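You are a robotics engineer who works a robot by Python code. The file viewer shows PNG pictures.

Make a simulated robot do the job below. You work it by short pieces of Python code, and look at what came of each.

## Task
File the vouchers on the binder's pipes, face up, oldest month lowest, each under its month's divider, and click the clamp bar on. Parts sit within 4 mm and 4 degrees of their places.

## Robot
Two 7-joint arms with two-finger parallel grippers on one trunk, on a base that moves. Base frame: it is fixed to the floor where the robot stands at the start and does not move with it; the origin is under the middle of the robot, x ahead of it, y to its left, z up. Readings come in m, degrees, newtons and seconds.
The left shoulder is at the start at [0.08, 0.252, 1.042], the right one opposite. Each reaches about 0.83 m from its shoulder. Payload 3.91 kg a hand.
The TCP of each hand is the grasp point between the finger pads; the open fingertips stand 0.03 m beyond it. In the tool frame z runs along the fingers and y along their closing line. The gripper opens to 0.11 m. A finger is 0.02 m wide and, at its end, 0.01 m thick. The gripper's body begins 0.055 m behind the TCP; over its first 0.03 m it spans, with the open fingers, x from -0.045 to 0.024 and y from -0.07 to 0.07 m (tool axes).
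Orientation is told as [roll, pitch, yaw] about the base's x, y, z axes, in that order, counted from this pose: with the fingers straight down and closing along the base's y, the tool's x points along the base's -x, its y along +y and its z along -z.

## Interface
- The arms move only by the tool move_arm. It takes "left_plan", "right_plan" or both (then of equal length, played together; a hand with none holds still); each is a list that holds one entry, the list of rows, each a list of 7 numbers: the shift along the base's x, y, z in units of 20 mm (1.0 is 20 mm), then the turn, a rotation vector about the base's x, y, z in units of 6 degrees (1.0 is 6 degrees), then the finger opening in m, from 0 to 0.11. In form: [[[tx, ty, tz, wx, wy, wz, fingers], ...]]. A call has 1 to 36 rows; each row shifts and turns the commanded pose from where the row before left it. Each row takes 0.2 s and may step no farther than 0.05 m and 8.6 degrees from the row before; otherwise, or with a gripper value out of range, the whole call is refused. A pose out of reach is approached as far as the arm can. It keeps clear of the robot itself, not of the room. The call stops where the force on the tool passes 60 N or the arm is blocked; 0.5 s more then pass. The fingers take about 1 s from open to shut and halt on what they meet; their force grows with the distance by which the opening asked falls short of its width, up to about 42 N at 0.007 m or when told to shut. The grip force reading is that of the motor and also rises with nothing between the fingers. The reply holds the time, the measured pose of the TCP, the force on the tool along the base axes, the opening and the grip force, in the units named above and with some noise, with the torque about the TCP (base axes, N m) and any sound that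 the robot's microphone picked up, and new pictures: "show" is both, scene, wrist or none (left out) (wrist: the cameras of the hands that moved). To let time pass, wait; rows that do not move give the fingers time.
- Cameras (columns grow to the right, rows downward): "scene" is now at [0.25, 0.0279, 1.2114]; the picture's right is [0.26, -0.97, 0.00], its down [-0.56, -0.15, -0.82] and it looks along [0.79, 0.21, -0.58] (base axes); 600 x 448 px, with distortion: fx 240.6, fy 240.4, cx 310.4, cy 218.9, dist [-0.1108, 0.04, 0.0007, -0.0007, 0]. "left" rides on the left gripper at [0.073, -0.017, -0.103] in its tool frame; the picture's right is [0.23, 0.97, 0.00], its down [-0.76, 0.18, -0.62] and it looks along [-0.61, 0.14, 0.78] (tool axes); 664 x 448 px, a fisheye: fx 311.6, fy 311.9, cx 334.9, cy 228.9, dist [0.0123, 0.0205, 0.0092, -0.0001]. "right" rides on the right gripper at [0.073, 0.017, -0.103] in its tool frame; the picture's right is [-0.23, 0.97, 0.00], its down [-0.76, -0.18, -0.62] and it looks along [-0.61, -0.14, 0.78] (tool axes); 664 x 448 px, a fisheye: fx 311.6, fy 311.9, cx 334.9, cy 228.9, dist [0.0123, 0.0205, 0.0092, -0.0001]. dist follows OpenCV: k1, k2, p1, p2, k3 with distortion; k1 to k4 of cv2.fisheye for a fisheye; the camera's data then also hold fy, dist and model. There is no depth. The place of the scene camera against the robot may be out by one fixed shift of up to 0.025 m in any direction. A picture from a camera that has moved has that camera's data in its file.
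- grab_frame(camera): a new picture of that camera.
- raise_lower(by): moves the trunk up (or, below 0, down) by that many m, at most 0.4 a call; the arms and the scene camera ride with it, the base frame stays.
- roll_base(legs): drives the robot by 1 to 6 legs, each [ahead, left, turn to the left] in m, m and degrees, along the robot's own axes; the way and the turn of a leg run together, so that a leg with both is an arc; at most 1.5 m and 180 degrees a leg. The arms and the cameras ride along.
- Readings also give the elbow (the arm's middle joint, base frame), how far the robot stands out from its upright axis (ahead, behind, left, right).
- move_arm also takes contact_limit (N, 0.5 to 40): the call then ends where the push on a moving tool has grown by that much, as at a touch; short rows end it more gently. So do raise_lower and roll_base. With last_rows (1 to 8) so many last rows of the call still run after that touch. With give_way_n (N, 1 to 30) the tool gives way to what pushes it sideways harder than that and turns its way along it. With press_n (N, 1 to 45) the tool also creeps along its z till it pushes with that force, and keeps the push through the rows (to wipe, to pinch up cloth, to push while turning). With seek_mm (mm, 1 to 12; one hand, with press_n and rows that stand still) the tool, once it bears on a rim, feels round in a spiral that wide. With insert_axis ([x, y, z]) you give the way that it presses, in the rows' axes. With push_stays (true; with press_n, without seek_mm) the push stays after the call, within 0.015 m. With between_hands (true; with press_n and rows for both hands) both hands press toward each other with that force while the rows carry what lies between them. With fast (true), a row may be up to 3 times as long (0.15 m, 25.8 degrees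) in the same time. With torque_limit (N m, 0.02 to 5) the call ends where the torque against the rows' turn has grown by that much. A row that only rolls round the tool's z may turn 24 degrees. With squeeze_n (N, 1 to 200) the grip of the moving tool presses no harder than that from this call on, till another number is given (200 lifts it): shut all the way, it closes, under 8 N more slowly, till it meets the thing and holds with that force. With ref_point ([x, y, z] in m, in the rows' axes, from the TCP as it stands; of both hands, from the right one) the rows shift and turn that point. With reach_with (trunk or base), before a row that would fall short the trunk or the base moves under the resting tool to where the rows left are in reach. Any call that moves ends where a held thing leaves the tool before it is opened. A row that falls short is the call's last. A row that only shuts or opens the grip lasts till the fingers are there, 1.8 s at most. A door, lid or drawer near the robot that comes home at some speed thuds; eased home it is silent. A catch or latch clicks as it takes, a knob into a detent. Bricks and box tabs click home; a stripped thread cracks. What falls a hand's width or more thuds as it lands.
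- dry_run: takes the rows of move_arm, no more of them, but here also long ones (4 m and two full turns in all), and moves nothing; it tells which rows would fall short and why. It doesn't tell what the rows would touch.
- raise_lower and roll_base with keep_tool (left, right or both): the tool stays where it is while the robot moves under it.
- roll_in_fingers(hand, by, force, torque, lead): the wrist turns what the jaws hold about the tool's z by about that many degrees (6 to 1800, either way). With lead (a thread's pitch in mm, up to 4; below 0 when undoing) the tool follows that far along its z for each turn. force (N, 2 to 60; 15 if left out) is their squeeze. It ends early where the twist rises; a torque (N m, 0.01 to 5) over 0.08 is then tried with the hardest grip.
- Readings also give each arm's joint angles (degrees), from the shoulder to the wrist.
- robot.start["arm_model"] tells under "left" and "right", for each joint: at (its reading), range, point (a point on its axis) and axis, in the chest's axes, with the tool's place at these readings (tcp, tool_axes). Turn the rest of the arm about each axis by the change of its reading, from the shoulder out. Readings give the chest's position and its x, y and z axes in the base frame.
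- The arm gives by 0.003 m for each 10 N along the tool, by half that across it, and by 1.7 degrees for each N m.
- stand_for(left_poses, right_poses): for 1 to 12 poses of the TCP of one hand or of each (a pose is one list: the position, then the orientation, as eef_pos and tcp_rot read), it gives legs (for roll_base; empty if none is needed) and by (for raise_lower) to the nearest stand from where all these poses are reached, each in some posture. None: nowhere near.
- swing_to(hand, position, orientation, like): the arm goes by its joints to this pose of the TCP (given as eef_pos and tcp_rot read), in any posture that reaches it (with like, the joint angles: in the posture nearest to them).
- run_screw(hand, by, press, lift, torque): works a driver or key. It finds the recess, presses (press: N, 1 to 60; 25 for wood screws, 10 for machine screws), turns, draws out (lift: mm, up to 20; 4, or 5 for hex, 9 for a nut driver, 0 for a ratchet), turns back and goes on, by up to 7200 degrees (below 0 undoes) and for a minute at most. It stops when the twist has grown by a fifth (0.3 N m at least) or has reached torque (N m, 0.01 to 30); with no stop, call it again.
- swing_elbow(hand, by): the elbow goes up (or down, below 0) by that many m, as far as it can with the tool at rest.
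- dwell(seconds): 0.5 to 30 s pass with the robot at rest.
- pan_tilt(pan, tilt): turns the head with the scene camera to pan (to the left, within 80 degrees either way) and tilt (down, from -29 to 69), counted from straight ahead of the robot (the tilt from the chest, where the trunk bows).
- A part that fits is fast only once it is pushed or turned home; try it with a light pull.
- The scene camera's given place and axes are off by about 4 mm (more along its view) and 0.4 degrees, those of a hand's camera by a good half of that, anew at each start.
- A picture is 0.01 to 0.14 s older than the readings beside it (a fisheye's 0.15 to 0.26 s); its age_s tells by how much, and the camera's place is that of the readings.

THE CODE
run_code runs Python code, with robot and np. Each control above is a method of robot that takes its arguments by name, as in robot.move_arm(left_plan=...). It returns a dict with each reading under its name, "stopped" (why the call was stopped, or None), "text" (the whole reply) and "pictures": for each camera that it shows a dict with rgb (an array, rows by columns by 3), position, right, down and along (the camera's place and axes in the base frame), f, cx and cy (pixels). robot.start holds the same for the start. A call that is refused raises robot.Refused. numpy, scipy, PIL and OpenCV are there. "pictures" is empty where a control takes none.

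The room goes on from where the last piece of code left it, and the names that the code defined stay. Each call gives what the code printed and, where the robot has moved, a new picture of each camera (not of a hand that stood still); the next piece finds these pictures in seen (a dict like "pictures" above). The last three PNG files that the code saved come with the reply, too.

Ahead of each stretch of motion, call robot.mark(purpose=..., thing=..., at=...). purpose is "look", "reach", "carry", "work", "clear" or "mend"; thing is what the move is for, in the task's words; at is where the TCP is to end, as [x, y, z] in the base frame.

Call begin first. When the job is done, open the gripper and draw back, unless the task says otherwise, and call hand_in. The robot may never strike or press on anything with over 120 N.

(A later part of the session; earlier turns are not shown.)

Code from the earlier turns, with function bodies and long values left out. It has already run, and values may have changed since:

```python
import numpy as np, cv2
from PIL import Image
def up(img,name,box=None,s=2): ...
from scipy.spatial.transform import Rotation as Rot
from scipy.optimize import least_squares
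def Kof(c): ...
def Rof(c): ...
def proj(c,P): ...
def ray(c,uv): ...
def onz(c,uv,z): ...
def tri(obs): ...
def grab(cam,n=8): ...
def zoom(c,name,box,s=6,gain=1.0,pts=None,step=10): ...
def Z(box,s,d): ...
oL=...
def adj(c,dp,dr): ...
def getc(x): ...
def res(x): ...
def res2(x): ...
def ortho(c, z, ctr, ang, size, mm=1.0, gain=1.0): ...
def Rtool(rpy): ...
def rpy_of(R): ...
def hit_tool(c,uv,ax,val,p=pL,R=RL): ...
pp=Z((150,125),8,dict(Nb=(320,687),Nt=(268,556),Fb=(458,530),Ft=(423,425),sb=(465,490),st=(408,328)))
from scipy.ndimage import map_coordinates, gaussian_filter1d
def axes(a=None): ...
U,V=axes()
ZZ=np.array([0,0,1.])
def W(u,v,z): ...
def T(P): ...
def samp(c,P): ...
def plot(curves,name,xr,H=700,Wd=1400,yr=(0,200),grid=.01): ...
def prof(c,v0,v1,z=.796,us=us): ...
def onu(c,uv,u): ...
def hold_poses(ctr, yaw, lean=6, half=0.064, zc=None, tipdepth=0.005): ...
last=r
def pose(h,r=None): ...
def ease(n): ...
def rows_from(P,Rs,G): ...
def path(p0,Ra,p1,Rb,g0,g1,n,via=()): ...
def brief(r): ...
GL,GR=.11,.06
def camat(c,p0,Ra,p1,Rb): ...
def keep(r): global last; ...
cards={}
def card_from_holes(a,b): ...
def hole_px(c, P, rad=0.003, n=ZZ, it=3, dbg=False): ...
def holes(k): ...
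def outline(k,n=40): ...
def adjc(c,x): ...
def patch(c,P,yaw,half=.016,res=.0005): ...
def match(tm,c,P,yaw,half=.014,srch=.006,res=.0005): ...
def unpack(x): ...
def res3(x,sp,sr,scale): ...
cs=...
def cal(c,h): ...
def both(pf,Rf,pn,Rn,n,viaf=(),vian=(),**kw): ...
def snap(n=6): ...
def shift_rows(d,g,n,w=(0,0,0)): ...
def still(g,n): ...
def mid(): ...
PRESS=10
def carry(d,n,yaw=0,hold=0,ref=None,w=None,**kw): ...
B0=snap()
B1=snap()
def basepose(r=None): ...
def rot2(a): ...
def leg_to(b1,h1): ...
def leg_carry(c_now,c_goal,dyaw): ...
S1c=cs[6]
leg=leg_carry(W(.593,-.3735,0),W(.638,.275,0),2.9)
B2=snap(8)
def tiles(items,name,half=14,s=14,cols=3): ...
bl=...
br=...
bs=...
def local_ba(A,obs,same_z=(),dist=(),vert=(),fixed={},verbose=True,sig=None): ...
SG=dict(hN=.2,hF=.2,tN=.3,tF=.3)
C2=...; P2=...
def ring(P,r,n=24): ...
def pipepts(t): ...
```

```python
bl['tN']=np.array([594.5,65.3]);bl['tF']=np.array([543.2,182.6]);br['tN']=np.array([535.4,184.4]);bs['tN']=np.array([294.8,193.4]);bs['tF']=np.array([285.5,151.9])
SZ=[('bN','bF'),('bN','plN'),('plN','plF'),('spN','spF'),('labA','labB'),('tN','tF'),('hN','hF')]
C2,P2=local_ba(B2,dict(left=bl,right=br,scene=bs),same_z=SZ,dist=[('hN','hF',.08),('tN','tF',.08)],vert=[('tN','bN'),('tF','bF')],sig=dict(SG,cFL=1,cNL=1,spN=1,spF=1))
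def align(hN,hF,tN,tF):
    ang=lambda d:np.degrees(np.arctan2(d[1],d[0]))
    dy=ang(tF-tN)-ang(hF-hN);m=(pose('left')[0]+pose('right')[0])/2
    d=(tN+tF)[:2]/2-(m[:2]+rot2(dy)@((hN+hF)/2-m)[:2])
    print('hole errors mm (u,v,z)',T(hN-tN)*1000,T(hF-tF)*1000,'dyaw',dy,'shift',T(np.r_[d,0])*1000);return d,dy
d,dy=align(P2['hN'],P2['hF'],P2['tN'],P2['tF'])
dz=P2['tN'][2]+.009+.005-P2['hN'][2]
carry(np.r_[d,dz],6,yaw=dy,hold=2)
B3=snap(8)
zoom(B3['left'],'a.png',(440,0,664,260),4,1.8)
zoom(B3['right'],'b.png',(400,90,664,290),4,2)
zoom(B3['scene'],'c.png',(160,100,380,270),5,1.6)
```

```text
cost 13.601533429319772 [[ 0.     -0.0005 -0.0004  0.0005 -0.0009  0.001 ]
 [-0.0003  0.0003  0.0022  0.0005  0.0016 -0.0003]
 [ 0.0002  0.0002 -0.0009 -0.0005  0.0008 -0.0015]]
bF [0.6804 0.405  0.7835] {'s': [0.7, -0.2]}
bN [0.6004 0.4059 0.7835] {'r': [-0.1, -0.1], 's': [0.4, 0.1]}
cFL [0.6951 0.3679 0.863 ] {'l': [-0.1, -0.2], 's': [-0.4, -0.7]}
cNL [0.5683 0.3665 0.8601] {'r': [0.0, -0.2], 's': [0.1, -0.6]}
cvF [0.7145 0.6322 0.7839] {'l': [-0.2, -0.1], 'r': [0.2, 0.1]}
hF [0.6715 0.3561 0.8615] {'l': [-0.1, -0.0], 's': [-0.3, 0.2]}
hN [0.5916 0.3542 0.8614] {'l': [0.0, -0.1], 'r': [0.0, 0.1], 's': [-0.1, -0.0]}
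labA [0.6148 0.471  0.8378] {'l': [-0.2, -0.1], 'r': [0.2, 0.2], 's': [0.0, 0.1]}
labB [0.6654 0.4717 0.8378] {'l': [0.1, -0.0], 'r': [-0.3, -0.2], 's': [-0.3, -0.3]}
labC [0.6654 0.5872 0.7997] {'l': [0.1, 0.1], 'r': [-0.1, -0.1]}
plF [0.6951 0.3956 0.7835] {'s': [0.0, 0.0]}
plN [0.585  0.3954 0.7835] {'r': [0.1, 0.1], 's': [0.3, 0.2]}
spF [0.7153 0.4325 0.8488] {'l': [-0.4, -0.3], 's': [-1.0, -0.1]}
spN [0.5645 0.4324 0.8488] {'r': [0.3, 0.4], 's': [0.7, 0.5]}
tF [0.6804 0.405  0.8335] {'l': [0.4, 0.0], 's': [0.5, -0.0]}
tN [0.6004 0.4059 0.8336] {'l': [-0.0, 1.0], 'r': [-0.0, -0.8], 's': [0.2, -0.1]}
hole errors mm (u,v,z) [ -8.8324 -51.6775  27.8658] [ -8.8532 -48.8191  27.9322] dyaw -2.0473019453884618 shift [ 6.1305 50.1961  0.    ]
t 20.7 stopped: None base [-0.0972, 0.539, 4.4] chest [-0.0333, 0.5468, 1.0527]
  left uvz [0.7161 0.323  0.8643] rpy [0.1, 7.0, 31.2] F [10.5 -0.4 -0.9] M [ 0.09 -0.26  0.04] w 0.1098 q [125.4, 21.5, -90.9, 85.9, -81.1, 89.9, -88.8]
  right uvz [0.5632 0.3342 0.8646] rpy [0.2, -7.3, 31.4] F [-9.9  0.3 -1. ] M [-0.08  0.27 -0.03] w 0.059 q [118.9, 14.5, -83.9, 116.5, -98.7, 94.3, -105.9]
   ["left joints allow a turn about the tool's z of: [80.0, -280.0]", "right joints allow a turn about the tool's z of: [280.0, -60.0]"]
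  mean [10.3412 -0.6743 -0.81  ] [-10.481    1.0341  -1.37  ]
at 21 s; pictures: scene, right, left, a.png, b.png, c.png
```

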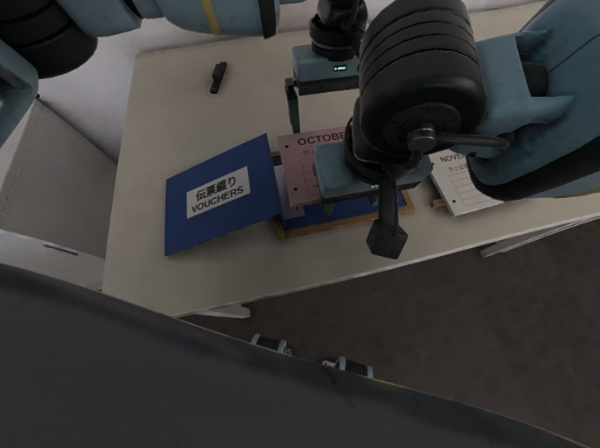

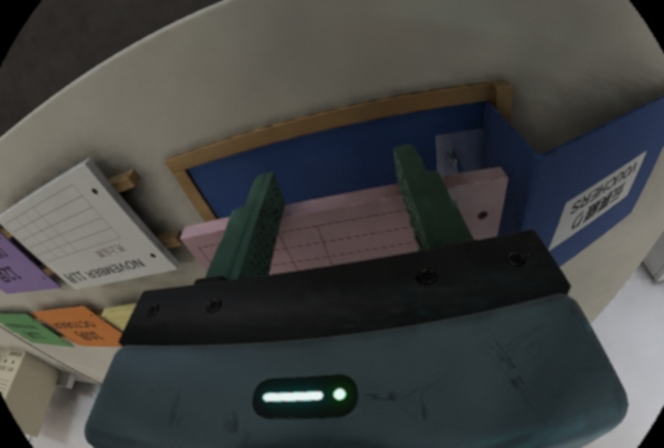

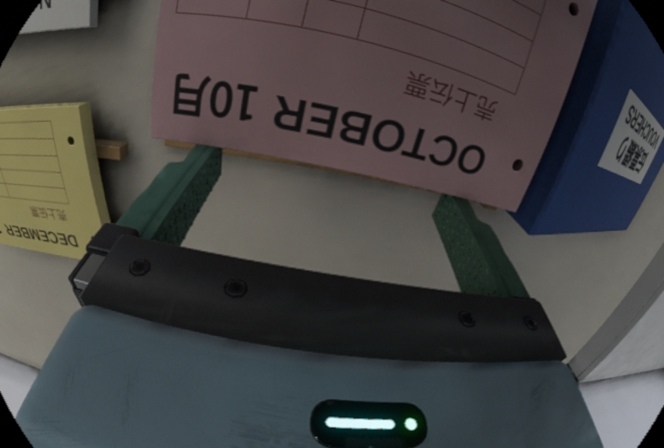

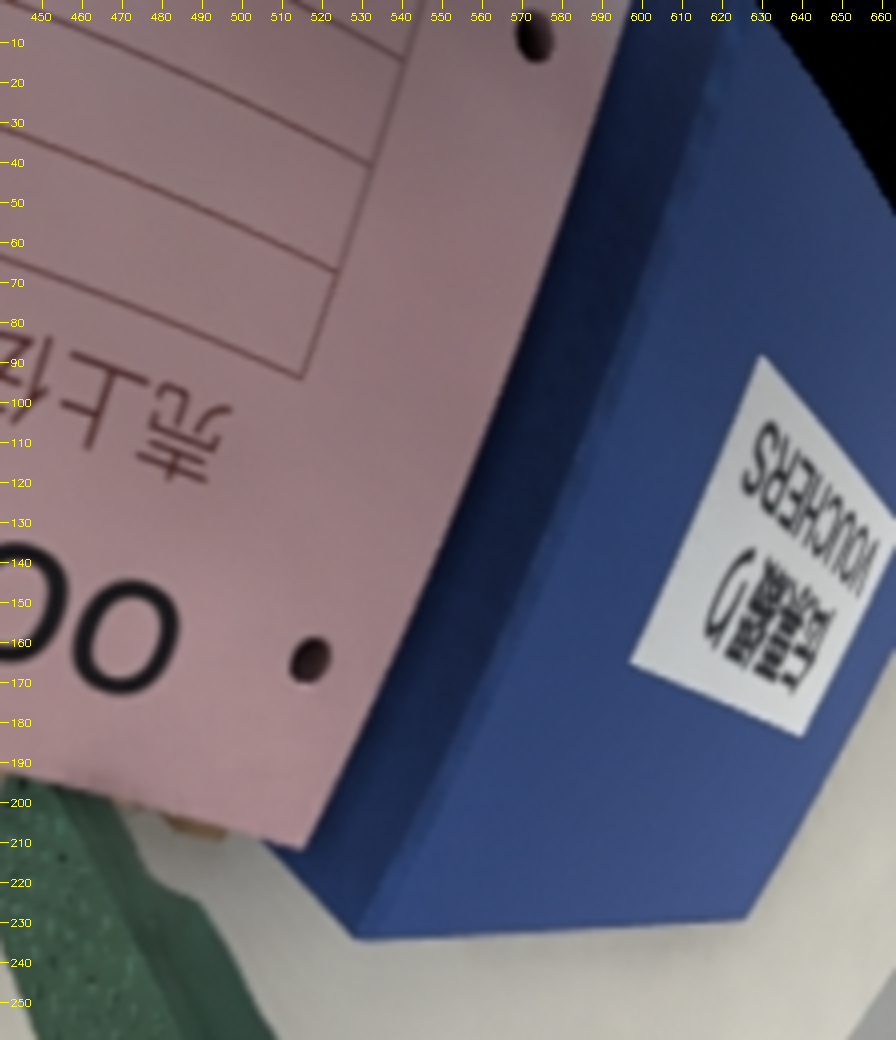

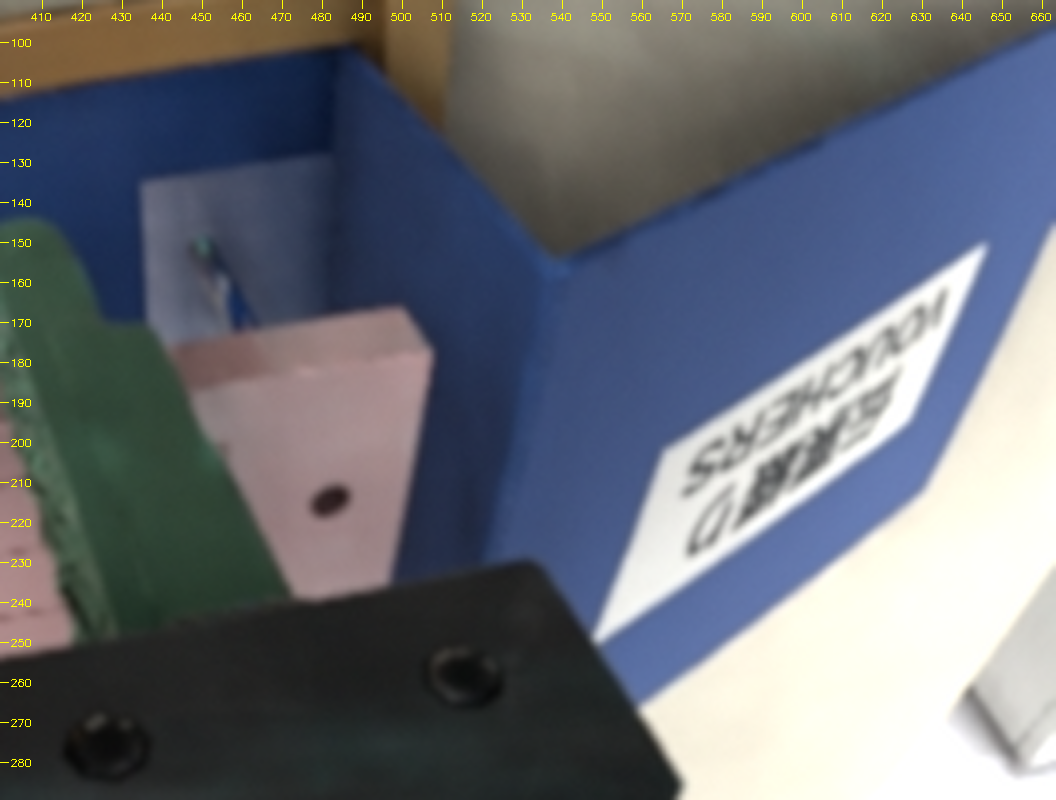

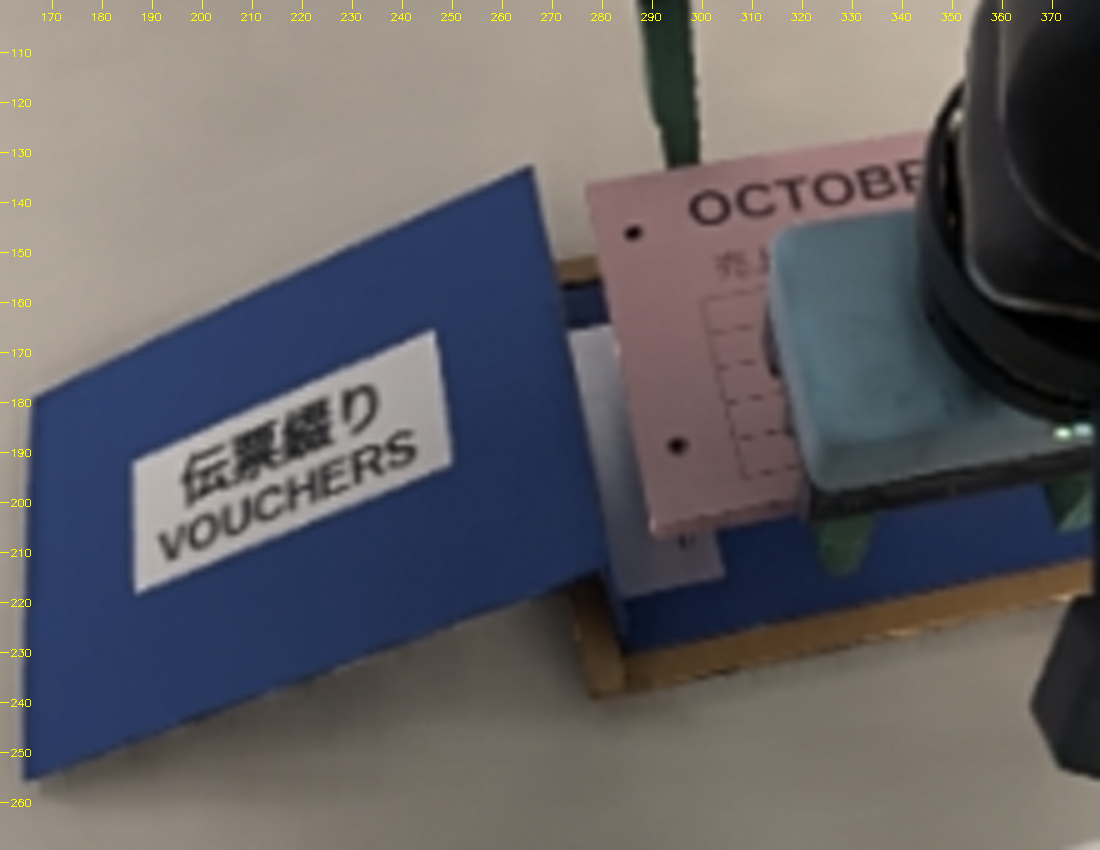

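```python
def lin(c):
    if 'lin' not in c: c['lin']=(np.clip(c['rgb'].astype(float),0,255)/255)**1.6*255
    return c['lin']
def sampix(c,uv):
    im=lin(c);return np.stack([map_coordinates(im[...,i],[uv[...,1],uv[...,0]],order=1,mode='nearest') for i in range(3)],-1)
def edge_plane(c,P,D,L,off,srch):
    t=np.linspace(0,L,200);uv=proj(c,P+t[:,None]*D)+off;sl=np.r_[0,np.cumsum(np.linalg.norm(np.diff(uv,axis=0),axis=1))]
    ss=np.arange(3.5,sl[-1],1.)
    if len(ss)<5: return None
    q=np.c_[np.interp(ss,sl,uv[:,0]),np.interp(ss,sl,uv[:,1])];tg=np.gradient(q,axis=0);tg/=np.linalg.norm(tg,axis=1)[:,None];n=np.c_[-tg[:,1],tg[:,0]]
    Hh,Ww=c['rgb'].shape[:2];ok=(q.min(1)>2)&(q[:,0]<Ww-3)&(q[:,1]<Hh-3);q=q[ok];n=n[ok]
    if len(q)<5: return None
    o=np.arange(-srch-2,srch+2.01,.1);im=sampix(c,q[:,None]+o[None,:,None]*n[:,None])
    g=np.linalg.norm(gaussian_filter1d(im,7,axis=1,order=1),axis=-1);g[:,np.abs(o)>srch]=0;e=o[g.argmax(1)];ok=(np.abs(e)<srch-.15)&(g.max(1)>.1)
    x=np.arange(len(q))
    if ok.sum()<5: return None
    ok&=np.abs(e-np.median(e[ok]))<1.2
    if ok.sum()<max(5,.7*len(q)): return None
    pl=np.polyfit(x[ok],e[ok],1);ok&=np.abs(e-np.polyval(pl,x))<.6
    if ok.sum()<max(5,.7*len(q)): return None
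    pl=np.polyfit(x[ok],e[ok],1)
    return np.linalg.svd(ray(c,q[ok]+np.polyval(pl,x[ok])[:,None]*n[ok]))[2][-1]
def corner(c,P,D1,L1_,D2,L2_,srch=4.5):
    off=np.zeros(2)
    for sr in (srch,2.):
        a=edge_plane(c,P,D1,L1_,off,sr);b=edge_plane(c,P,D2,L2_,off,sr)
        if a is None or b is None: return None
        d=np.cross(a,b);d*=np.sign(d@(P-c['position']));uv=proj(c,c['position']+d)[0];off=uv-proj(c,P)[0]
    return uv
def hole_fit(c,P,r0=.003,srch=.005):
    # circle of known size on the plane through P: coarse search, then edge fit
    g=np.arange(-srch,srch+1e-9,.0005);a,b=np.meshgrid(g,g);Q=P+a[...,None]*U+b[...,None]*V
    an=np.linspace(0,2*np.pi,24,endpoint=False);D=np.cos(an)[:,None]*U+np.sin(an)[:,None]*V
    f=lambda X:sampix(c,proj(c,X.reshape(-1,3)).reshape(*X.shape[:-1],2))
    outer=f(Q[:,:,None]+(r0+.0015)*D);sc=np.sqrt(np.linalg.norm(outer-f(Q[:,:,None]+(r0-.0012)*D),axis=-1)).mean(-1)
    P=Q[np.unravel_index(sc.argmax(),sc.shape)];rs=np.arange(.0005,.0056,.00005)
    for i in range(3):
        gr=np.linalg.norm(gaussian_filter1d(f(P+rs[None,:,None]*D[:,None]),7,axis=1,order=1),axis=-1);gr[:,(rs<r0-.0012)|(rs>r0+.0012)]=0
        e=rs[gr.argmax(1)];A=np.c_[np.cos(an),np.sin(an),np.ones(24)];x=least_squares(lambda x:(A@x-e)/.0002,[0,0,r0],loss='cauchy',x_scale=.001).x;P=P+x[0]*U+x[1]*V
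    return proj(c,P)[0],x[2],np.std(A@x-e)
SL=P2['labC']-P2['labB'];SL/=np.linalg.norm(SL)
LM=dict(labA=[P2['labA'],U,.04,SL,.07],labB=[P2['labB'],-U,.04,SL,.07],labC=[P2['labC'],-U,.04,-SL,.08],labD=[P2['labC']+P2['labA']-P2['labB'],U,.04,-SL,.08],cvF=[P2['cvF'],-U,.06,-SL,.1],plN=[P2['plN'],U,.025,V,.02])
LMV=dict(left=['labA','labB','labC','cvF'],right=['labA','labB','labC','labD','cvF','plN'],scene=['labA','labB','labC','labD','cvF','plN'])
def cardpts(th): return dict(hN=[-.04,0,0],hF=[.04,0,0],cFL=[.064,.012,0],cFR=[.064,-.17,0],cNLb=[-.064,.012,-th],cNL=[-.064,.012,0])
def observe(A,hm,yaw,th):
    u,v=axes(yaw);cp={k:hm+p[0]*u+p[1]*v+p[2]*ZZ for k,p in cardpts(th).items()};obs={}
    for h in ('left','right','scene'):
        lin(A[h]);c=cal(A[h],h);o={}
        for k in LMV[h]:
            q=corner(c,*LM[k],srch=3.5 if h=='scene' else 4.5)
            if q is not None: o[k]=q
        for k in (('hN',) if h=='right' else ('hN','hF')):
            q,rr,sd=hole_fit(c,cp[k])
            if sd<.0005 and abs(rr-.003)<.0007: o[k]=q
            else: print('hole dropped',h,k,rr,sd)
        for k,sg in {'left':[('cFL',-1),('cFR',1)],'scene':[('cFL',-1)],'right':[]}[h]:
            if h=='scene' and th>.003: continue
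            q=corner(c,cp[k],-u,.05,sg*v,.02)
            if q is not None: o[k]=q
        obs[h]=o
    return obs
hm2=(P2['hN']+P2['hF'])/2;hm3=(P2['tN']+P2['tF'])/2+.014*ZZ
O2=observe(B2,hm2,33.4,.009);O3=observe(B3,hm3,31.5,.009)
for A,O in ((B2,O2),(B3,O3)):
    O['left']['yF']=hole_fit(cal(A['left'],'left'),holes(cards['yellow'])[0])[0]
    O['right']['wN']=hole_fit(cal(A['right'],'right'),holes(cards['white'])[0])[0]
for h,o in (('left',bl),('right',br),('scene',bs)):
    print(h,{k:np.round(O2[h][k]-o[k],1).tolist() for k in O2[h] if k in o},list(O2[h]),list(O3[h]))
    for k in ('tN','tF','bN','bF'):
        if k in o: O2[h][k]=o[k]
O3['right']['bN']=np.array([450.2,151.])
st0={k:v[0] for k,v in LM.items()};st0.update({k:P2[k] for k in ('tN','tF','bN','bF')});st0.update(yF=holes(cards['yellow'])[0],wN=holes(cards['white'])[0])
def cardP(x,th):
    R=Rot.from_rotvec(x[3]*U+x[4]*V).as_matrix()@Rot.from_euler('z',x[5]).as_matrix();return {k:x[:3]+R@np.array(p) for k,p in cardpts(th).items()}
HS=('left','right','scene');sn=list(st0)
SIG=dict(tN=.5,tF=.5,bN=.6,bF=.6,cvF=.5,plN=.4,hN=.15,hF=.15)
def fj(x,pr=False):
    S=dict(zip(sn,x[48:].reshape(-1,3)));r=[]
    for j,(A,O) in enumerate(((B2,O2),(B3,O3))):
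        y=x[24*j:24*j+24];P=dict(S,**cardP(y[18:],.009))
        for i,h in enumerate(HS):
            c=adj(cal(A[h],h),y[6*i:6*i+3],y[6*i+3:6*i+6]);ks=list(O[h]);e=proj(c,[P[k] for k in ks])-np.array([O[h][k] for k in ks])
            r+=list((e/np.array([SIG.get(k,.25) for k in ks])[:,None]).ravel())
            if pr: print(j,h,y[6*i:6*i+6],dict(zip(ks,e.round(1).tolist())))
        r+=list(y[:18]/np.tile([.0012]*3+[.003]*3,3))+list(y[21:23]/.007)
    r+=list((S['tN']-S['bN'])[:2]/5e-5)+list((S['tF']-S['bF'])[:2]/5e-5)+[(np.linalg.norm(S['tN']-S['tF'])-.08)/5e-5]
    for a,b in [('tN','tF'),('bN','bF'),('bN','plN'),('labA','labB')]: r.append((S[a][2]-S[b][2])/5e-5)
    r+=list((S['labA']+S['labC']-S['labB']-S['labD'])/1e-4)
    ax=(S['tF']-S['tN'])/.08;m=(S['tF']+S['tN'])/2
    r+=[((S['labA']+S['labB'])/2-m)@ax/1e-4,((S['labC']+S['labD'])/2-m)@ax/1e-4,np.cross(S['labB']-S['labA'],ax)[2]/1e-4]
    return np.array(r)
xj=least_squares(fj,np.r_[np.zeros(18),hm2,0,0,np.radians(33.4),np.zeros(18),hm3,0,0,np.radians(31.5),np.ravel([st0[k] for k in sn])],x_scale=.001,loss='soft_l1')
fj(xj.x,True);ST=dict(zip(sn,xj.x[48:].reshape(-1,3)));print(xj.cost,{k:T(p) for k,p in ST.items()})
for j in (0,1):
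    y=xj.x[24*j+18:24*j+24];print(T(y[:3]),np.degrees(y[3:]))
Pc=cardP(y,.009);d,dy=align(Pc['hN'],Pc['hF'],ST['tN'],ST['tF'])
```

```text
left {'labA': [0.3, 0.4], 'labB': [0.3, -0.4], 'labC': [0.0, -0.4], 'cvF': [-0.1, 0.1], 'hN': [0.2, 0.3], 'hF': [0.1, 0.1], 'cFL': [-0.3, -0.2]} ['labA', 'labB', 'labC', 'cvF', 'hN', 'hF', 'cFL', 'cFR', 'yF'] ['labA', 'labB', 'labC', 'cvF', 'hN', 'hF', 'cFL', 'yF']
right {'labA': [0.5, 0.4], 'labB': [-0.8, 0.3], 'labC': [-0.9, 0.3], 'cvF': [0.4, -0.1], 'plN': [-0.1, 0.4], 'hN': [0.2, 0.1]} ['labA', 'labB', 'labC', 'labD', 'cvF', 'plN', 'hN', 'wN'] ['labA', 'labB', 'labC', 'labD', 'cvF', 'plN', 'hN', 'wN']
scene {'labA': [-0.3, 0.2], 'labB': [0.0, 0.0], 'plN': [0.0, 0.2], 'hN': [0.1, 0.2], 'hF': [0.3, 0.2]} ['labA', 'labB', 'labC', 'labD', 'cvF', 'plN', 'hN', 'hF'] ['labA', 'labB', 'labC', 'labD', 'cvF', 'plN', 'hN', 'hF']
0 left [-0.0002 -0.0001 -0.0002  0.0009 -0.0023  0.0004] {'labA': [-0.1, -0.1], 'labB': [-0.1, 0.2], 'labC': [-0.0, -0.0], 'cvF': [0.0, -0.1], 'hN': [0.0, -0.0], 'hF': [0.0, 0.0], 'cFL': [-0.1, -0.2], 'cFR': [0.0, -0.0], 'yF': [-0.0, 0.0], 'tN': [0.1, 0.8], 'tF': [1.7, 0.1]}
0 right [-0.0006  0.0011  0.0014  0.0001  0.0014  0.0011] {'labA': [0.2, 0.2], 'labB': [0.4, -0.3], 'labC': [0.1, -0.3], 'labD': [-0.6, 0.6], 'cvF': [-0.1, 0.1], 'plN': [0.2, 0.0], 'hN': [-0.1, 0.0], 'wN': [-0.0, -0.0], 'tN': [-0.1, -0.9], 'bN': [-0.2, -0.2]}
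0 scene [-0.0002  0.0005 -0.0007  0.0002 -0.0002 -0.0009] {'labA': [0.3, -0.0], 'labB': [0.2, -0.2], 'labC': [-0.1, -0.1], 'labD': [-0.0, 0.1], 'cvF': [0.0, -0.2], 'plN': [0.3, 0.0], 'hN': [-0.2, 0.1], 'hF': [-0.1, -0.1], 'tN': [0.4, 0.2], 'tF': [0.1, 0.4], 'bN': [0.6, 0.3], 'bF': [0.3, 0.1]}
1 left [-0.0001 -0.0011 -0.0005  0.0009 -0.0015 -0.    ] {'labA': [-0.1, -0.3], 'labB': [-0.1, 0.2], 'labC': [0.0, -0.0], 'cvF': [-0.0, 0.0], 'hN': [0.0, 0.0], 'hF': [0.1, 0.0], 'cFL': [-0.1, -0.0], 'yF': [0.0, -0.0]}
1 right [ 0.0014  0.0001  0.0001 -0.0014  0.001  -0.0003] {'labA': [0.1, 0.0], 'labB': [0.0, -0.1], 'labC': [0.0, -0.1], 'labD': [-0.0, 0.3], 'cvF': [0.1, -0.2], 'plN': [-0.1, 0.1], 'hN': [-0.0, -0.0], 'wN': [0.0, 0.0], 'bN': [-0.5, 0.3]}
1 scene [ 0.0002 -0.0004  0.0003 -0.0008 -0.0005 -0.0009] {'labA': [0.1, 0.1], 'labB': [-0.1, 0.0], 'labC': [-0.0, -0.1], 'labD': [-0.0, 0.1], 'cvF': [-0.1, -0.1], 'plN': [-0.0, 0.1], 'hN': [0.0, -0.2], 'hF': [0.0, 0.1]}
24.335393447278143 {'labA': array([0.6149, 0.4717, 0.8378]), 'labB': array([0.6653, 0.4717, 0.8378]), 'labC': array([0.6651, 0.5856, 0.7999]), 'labD': array([0.6147, 0.5857, 0.7999]), 'cvF': array([0.7145, 0.6324, 0.7837]), 'plN': array([0.5853, 0.396 , 0.7835]), 'tN': array([0.6002, 0.4064, 0.8333]), 'tF': array([0.6802, 0.4065, 0.8333]), 'bN': array([0.6002, 0.4064, 0.7835]), 'bF': array([0.6802, 0.4065, 0.7835]), 'yF': array([0.7252, 0.1401, 0.8012]), 'wN': array([0.5479, 0.1458, 0.7997])}
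[0.6315 0.3555 0.8615] [-0.0701 -0.68   33.0362]
[0.6401 0.4049 0.8477] [ 0.0594 -0.3726 31.3312]
hole errors mm (u,v,z) [-0.0449 -0.8891 14.1727] [-0.0574 -2.22   14.6985] dyaw 0.9532871729318515 shift [1.3206 1.5573 0.    ]
at 21 s; pictures: none, as the robot has not moved
```

```python
for k in LM: LM[k][0]=ST[k]
TM=(ST['tN']+ST['tF'])/2
def measure(A,hm,yaw,th,pr=True):
    O=observe(A,hm,yaw,th)
    def f(y,pr=False):
        P=dict(ST,**cardP(y[18:],th));r=[]
        for i,h in enumerate(HS):
            ks=list(O[h])
            if not ks: continue
            c=adj(cal(A[h],h),y[6*i:6*i+3],y[6*i+3:6*i+6]);e=proj(c,[P[k] for k in ks])-np.array([O[h][k] for k in ks]);A[h+'_c']=c
            r+=list((e/np.array([SIG.get(k,.25) for k in ks])[:,None]).ravel())
            if pr: print(' ',h,ks,'max res %.2f'%np.abs(e).max(),(y[6*i:6*i+3]*1000).round(1))
        return np.array(r+list(y[:18]/np.tile([.0012]*3+[.003]*3,3))+list(y[21:23]/.01))
    s=least_squares(f,np.r_[np.zeros(18),hm,0,0,np.radians(yaw)],x_scale=.001,loss='soft_l1');f(s.x,pr);y=s.x[18:]
    print('  cost %.1f'%s.cost,'holes mid',T(y[:3]),'tilt,yaw',np.degrees(y[3:]))
    P=cardP(y,th);d,dy=align(P['hN'],P['hF'],ST['tN'],ST['tF']);return dict(hm=y[:3],yaw=np.degrees(y[5]),d=d,dy=dy,tilt=np.degrees(y[3:5]),gap=y[2]-th-TM[2])
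carry(np.r_[d,-.003],3,yaw=dy,hold=1)
B4=snap();m=measure(B4,TM+.0115*ZZ,32.2,.009);print(m)
```

```text
t 21.8 stopped: None base [-0.0972, 0.539, 4.4] chest [-0.0334, 0.5468, 1.0527]
  left uvz [0.719  0.3258 0.8609] rpy [-0.1, 7.2, 31.9] F [10.6 -0.6 -0.9] M [-0.05 -0.27 -0.06] w 0.1098 q [125.0, 22.2, -90.9, 86.4, -81.4, 89.4, -88.4]
  right uvz [0.5648 0.3335 0.8624] rpy [0.0, -7.0, 32.1] F [-10.   -0.2  -0.5] M [ 0.04  0.29 -0.04] w 0.059 q [118.8, 14.2, -84.2, 115.9, -98.7, 94.2, -106.8]
   ["left joints allow a turn about the tool's z of: [80.0, -280.0]", "right joints allow a turn about the tool's z of: [280.0, -60.0]"]
hole dropped scene hF 0.002535055100888993 0.0005186478808832557
  left ['labA', 'labB', 'labC', 'cvF', 'hN', 'hF', 'cFL', 'cFR'] max res 0.28 [-0.1 -0.   0.2]
  right ['labA', 'labB', 'labC', 'labD', 'cvF', 'plN', 'hN'] max res 0.20 [ 0.5 -0.6  0.2]
  scene ['labA', 'labB', 'labC', 'labD', 'cvF', 'plN', 'hN'] max res 0.20 [-0.4 -0.7  0.3]
  cost 4.4 holes mid [0.6409 0.4067 0.8449] tilt,yaw [-0.2862 -0.0274 31.8889]
hole errors mm (u,v,z) [ 0.7064  0.5272 11.6021] [ 0.7036 -0.0247 11.6494] dyaw 0.39527886425224423 shift [-0.1737 -0.2426  0.    ]
{'hm': array([0.3256, 0.6856, 0.8449]), 'yaw': np.float64(31.888936130749077), 'd': array([-0.    , -0.0003]), 'dy': np.float64(0.39527886425224423), 'tilt': array([-0.2862, -0.0274]), 'gap': np.float64(0.002625773404608789)}
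at 22 s; pictures: scene, left
```

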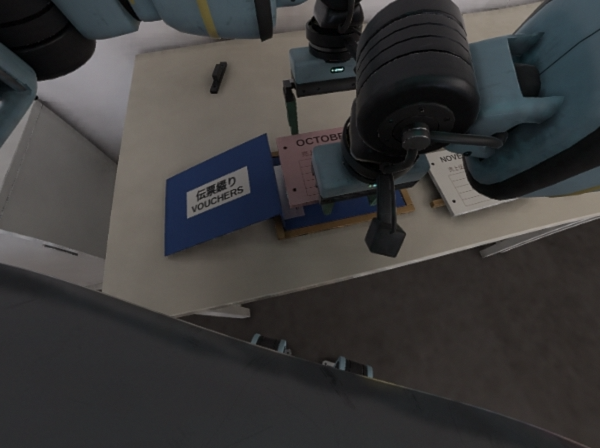

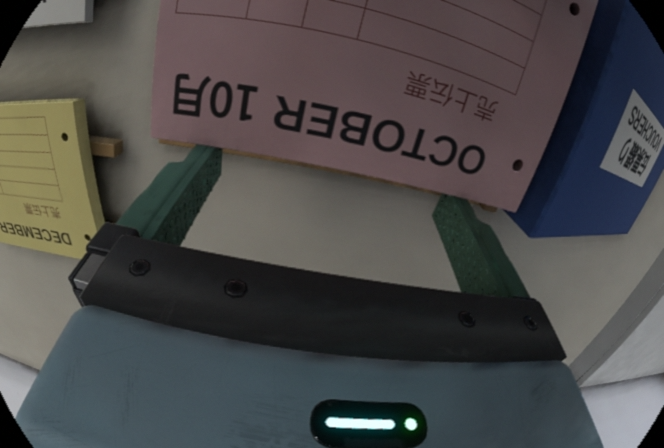

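```python
def carry_rows(steps,hold=2,**kw):
    mk=lambda g:[[*map(float,np.array(s[:3])/.02),0,0,float(s[3]/6),g] for s in steps]+still(g,hold)
    r=keep(robot.move_arm(left_plan=[mk(GL)],right_plan=[mk(GR)],between_hands=True,press_n=PRESS,ref_point=mid(),**kw));brief(r)
    if 'left_mean force' in r: print('  mean',T(np.array(r['left_mean force'])),T(np.array(r['right_mean force'])))
    return r
carry_rows([[*m['d'],-.001,m['dy']]]+[[0,0,-.0014,0]]*6,contact_limit=3)
B5=snap();m=measure(B5,m['hm']+(pose('left')[0]-pose('left',B4['r'])[0])*ZZ,32.2,.009);print(m)
```

```text
t 23.7 stopped: None base [-0.0972, 0.539, 4.4] chest [-0.0334, 0.5469, 1.0527]
  left uvz [0.7184 0.3258 0.8505] rpy [0.0, 7.5, 32.6] F [ 9.9  0.1 -0.6] M [ 0.04 -0.23  0.  ] w 0.1098 q [124.1, 22.2, -91.3, 86.3, -81.9, 88.8, -87.9]
  right uvz [0.5637 0.3331 0.8523] rpy [0.0, -7.0, 32.6] F [-9.1 -0.   0.9] M [0.03 0.24 0.05] w 0.059 q [117.9, 14.6, -85.0, 116.1, -100.0, 93.4, -107.5]
   ["left joints allow a turn about the tool's z of: [80.0, -280.0]", "right joints allow a turn about the tool's z of: [280.0, -60.0]"]
  mean [ 9.8723 -1.0999 -0.28  ] [-9.9827  0.7558 -1.23  ]
hole dropped scene hF 0.002076487704882256 0.00041728530936641913
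  left ['labA', 'labB', 'labC', 'cvF', 'hN', 'hF', 'cFL', 'cFR'] max res 0.20 [ 0.1 -0.8  0.3]
  right ['labA', 'labB', 'labC', 'labD', 'cvF', 'plN', 'hN'] max res 0.28 [ 0.7 -0.3  0.9]
  scene ['labA', 'labB', 'labC', 'labD', 'cvF', 'hN'] max res 0.28 [-0.  -0.  -0.1]
  cost 4.1 holes mid [0.6399 0.4065 0.8356] tilt,yaw [ 0.0975 -0.0761 32.3574]
hole errors mm (u,v,z) [-0.3122  0.0042  2.3056] [-0.3142  0.1062  2.4192] dyaw -0.07305415809258875 shift [ 0.215  -0.0567  0.    ]
{'hm': array([0.3249, 0.6849, 0.8356]), 'yaw': np.float64(32.357406254972084), 'd': array([0.0002, 0.0001]), 'dy': np.float64(-0.07305415809258875), 'tilt': array([ 0.0975, -0.0761]), 'gap': np.float64(-0.006637592955173077)}
at 24 s; pictures: scene, right, left
```

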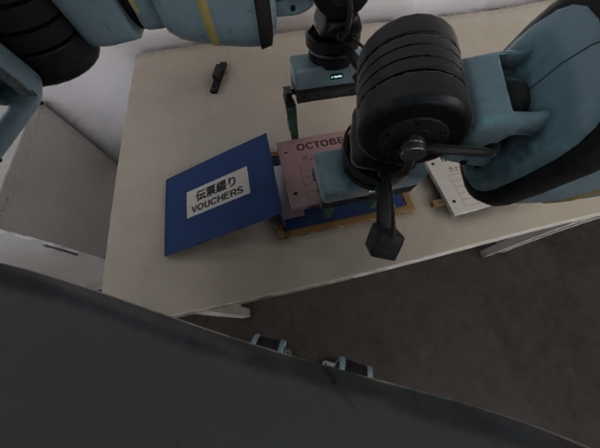

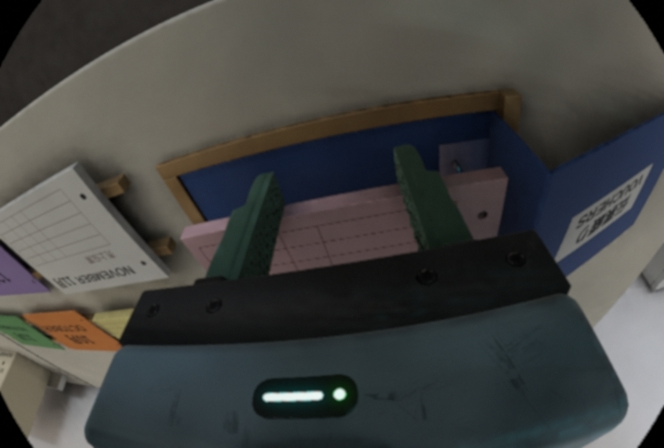

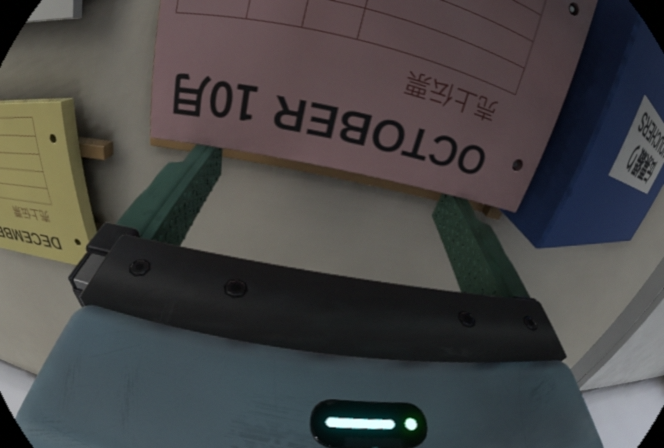

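```python
us2=np.arange(.535,.585,.00025);us3=np.arange(.70,.75,.00025)
plot([prof(B5['right_c'],.26,.36,.785,us2),prof(B5['scene_c'],.37,.40,.785,us2),prof(cs[0],.26,.36,.785,us2)],'a.png',(.535,.585),H=400,Wd=1000,yr=(0,150),grid=.005)
plot([prof(B5['left_c'],.29,.35,.785,us3),prof(dict(B5['scene_c'],rgb=B2['scene']['rgb']),.36,.39,.785,us3),prof(cs[0],.26,.36,.785,us3)],'b.png',(.70,.75),H=400,Wd=1000,yr=(0,150),grid=.005)
zoom(B5['right'],'c.png',(140,70,540,270),3,2.2,step=20)
```

```text
at 24 s; pictures: a.png, b.png, c.png
```

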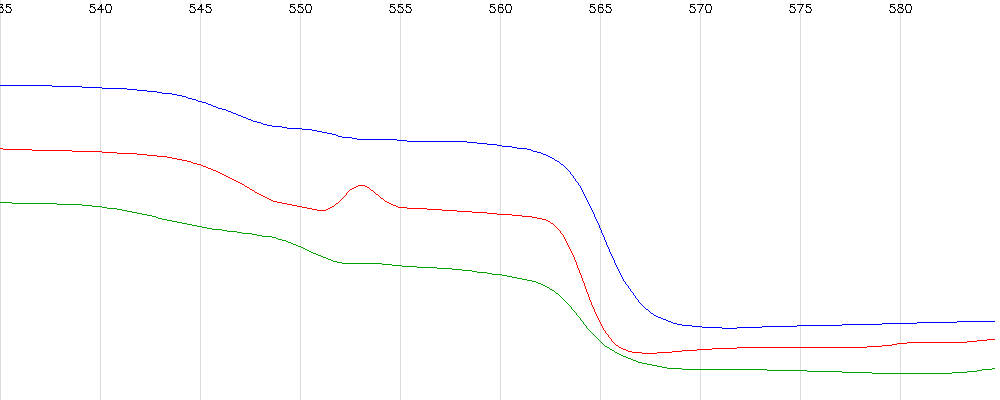

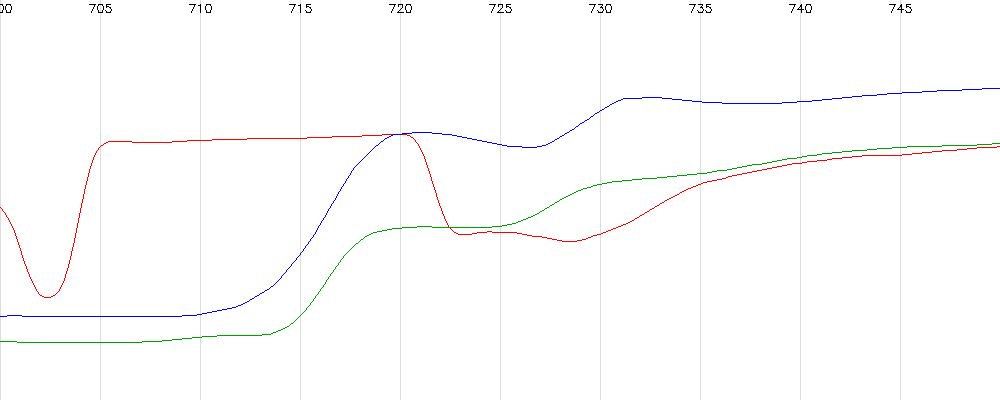

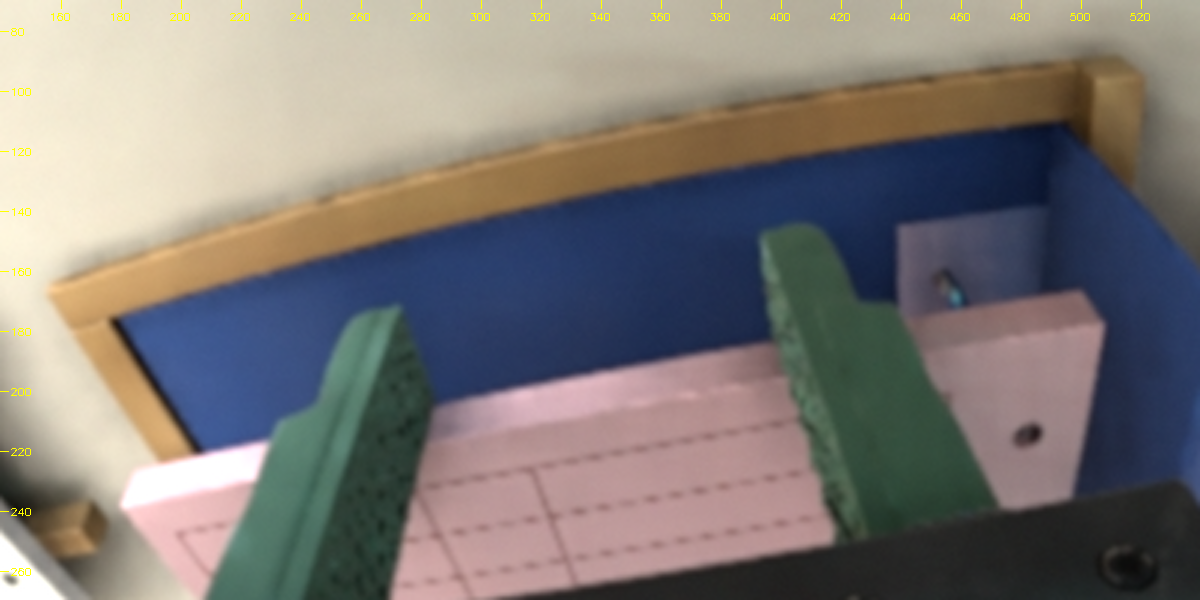

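```python
carry([0.0002,0.0001,-.034],8,hold=2,contact_limit=4)
B6=snap();m=measure(B6,m['hm']+(pose('left')[0]-pose('left',B5['r'])[0])*ZZ,32.2,.009);print(m)
```

```text
t 26.1 stopped: None base [-0.0972, 0.539, 4.4] chest [-0.0334, 0.5469, 1.0527]
  left uvz [0.7193 0.3263 0.8169] rpy [-0.1, 7.3, 32.5] F [10.2 -0.  -0.7] M [-0.04 -0.25 -0.07] w 0.1098 q [121.0, 22.1, -92.7, 85.8, -84.6, 86.1, -88.6]
  right uvz [0.5662 0.3333 0.8173] rpy [0.2, -7.0, 32.5] F [-9.7  0.2 -0.9] M [ 0.01  0.28 -0.02] w 0.059 q [114.8, 14.7, -88.2, 115.5, -104.3, 91.0, -107.9]
   ["left joints allow a turn about the tool's z of: [80.0, -260.0]", "right joints allow a turn about the tool's z of: [290.0, -60.0]"]
  mean [ 9.9733 -0.3953 -0.6   ] [-9.4508  0.3618 -1.18  ]
hole dropped left hN 0.0024441589298971763 0.0006413009910421416
hole dropped left hF 0.003388738149938722 0.0005726826150753414
hole dropped right hN 0.002222296286280273 0.0008110358028285248
hole dropped scene hN 0.0021964154071937984 0.0008602517011569805
hole dropped scene hF 0.0028297877508307915 0.0006147095531144173
  left ['cvF', 'cFL'] max res 0.13 [-1.  -0.4 -0.1]
  right ['labA', 'labB', 'cvF'] max res 0.25 [0.6 1.1 0.5]
  scene ['labA', 'labB', 'labC', 'labD', 'cvF'] max res 0.15 [-0.2 -0.5  0.4]
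  cost 2.4 holes mid [0.6372 0.3983 0.8125] tilt,yaw [ 0.     -0.     32.2213]
hole errors mm (u,v,z) [ -3.0244  -8.0855 -20.7943] [ -3.026   -8.1734 -20.7874] dyaw 0.06294007368353505 shift [3.1005 8.1356 0.    ]
{'hm': array([0.3269, 0.6766, 0.8125]), 'yaw': np.float64(32.22134717501956), 'd': array([-0.0017,  0.0085]), 'dy': np.float64(0.06294007368353505), 'tilt': array([ 0., -0.]), 'gap': np.float64(-0.029790812584995385)}
at 26 s; pictures: scene, right, left
```

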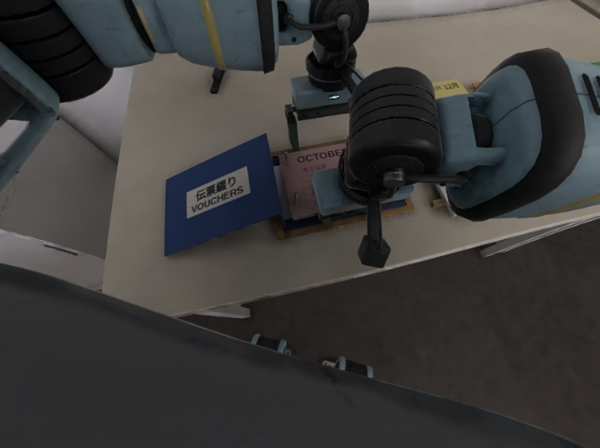

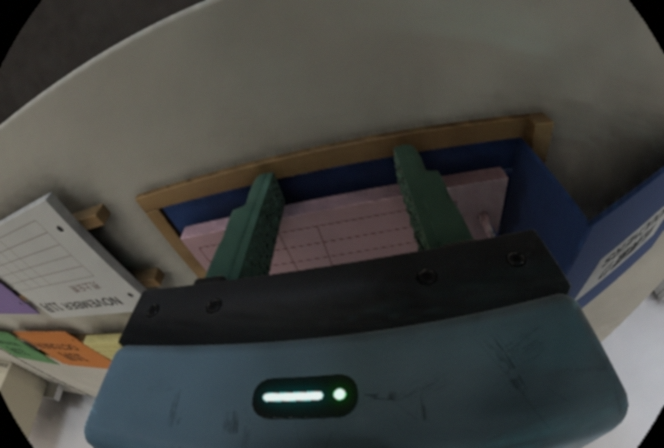

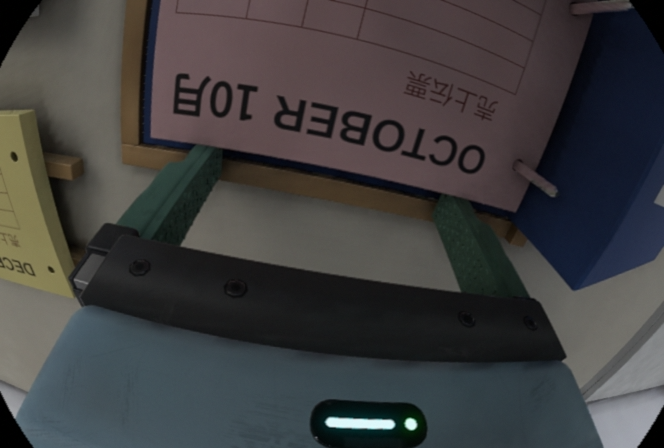

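```python
robot.mark(purpose="clear",thing="October vouchers",at=[float(x) for x in pose('left')[0]+.01*U])
keep(robot.move_arm(left_plan=[shift_rows(.011*U,GL,5)],right_plan=[shift_rows(-.011*U,GR,5)]));brief(last)
B7=snap()
kk=dict(c=np.r_[(TM-.079*V)[:2],.7835+.009],yaw=32.3)
zoom(B7['left'],'a.png',(0,0,664,330),2,1.8,pts=proj(cal(B7['left'],'left'),outline(kk)),step=50)
zoom(B7['right'],'b.png',(120,80,570,300),3,2,pts=proj(cal(B7['right'],'right'),outline(kk)),step=50)
```

```text
t 27.3 stopped: None base [-0.0972, 0.539, 4.4] chest [-0.0335, 0.5469, 1.0527]
  left uvz [0.7261 0.3237 0.8182] rpy [0.1, 8.2, 32.5] F [-0.1  0.6  0.3] M [ 0.    0.   -0.04] w 0.1098 q [120.8, 21.8, -92.4, 83.6, -83.9, 86.5, -90.5]
  right uvz [0.5565 0.3332 0.8186] rpy [0.0, -7.9, 32.3] F [ 0.8 -0.1  0.4] M [-0.01  0.03  0.  ] w 0.059 q [114.7, 15.4, -88.4, 117.8, -105.3, 91.0, -106.1]
   ["left joints allow a turn about the tool's z of: [80.0, -260.0]", "right joints allow a turn about the tool's z of: [290.0, -70.0]"]
at 27 s; pictures: scene, right, left, a.png, b.png
```

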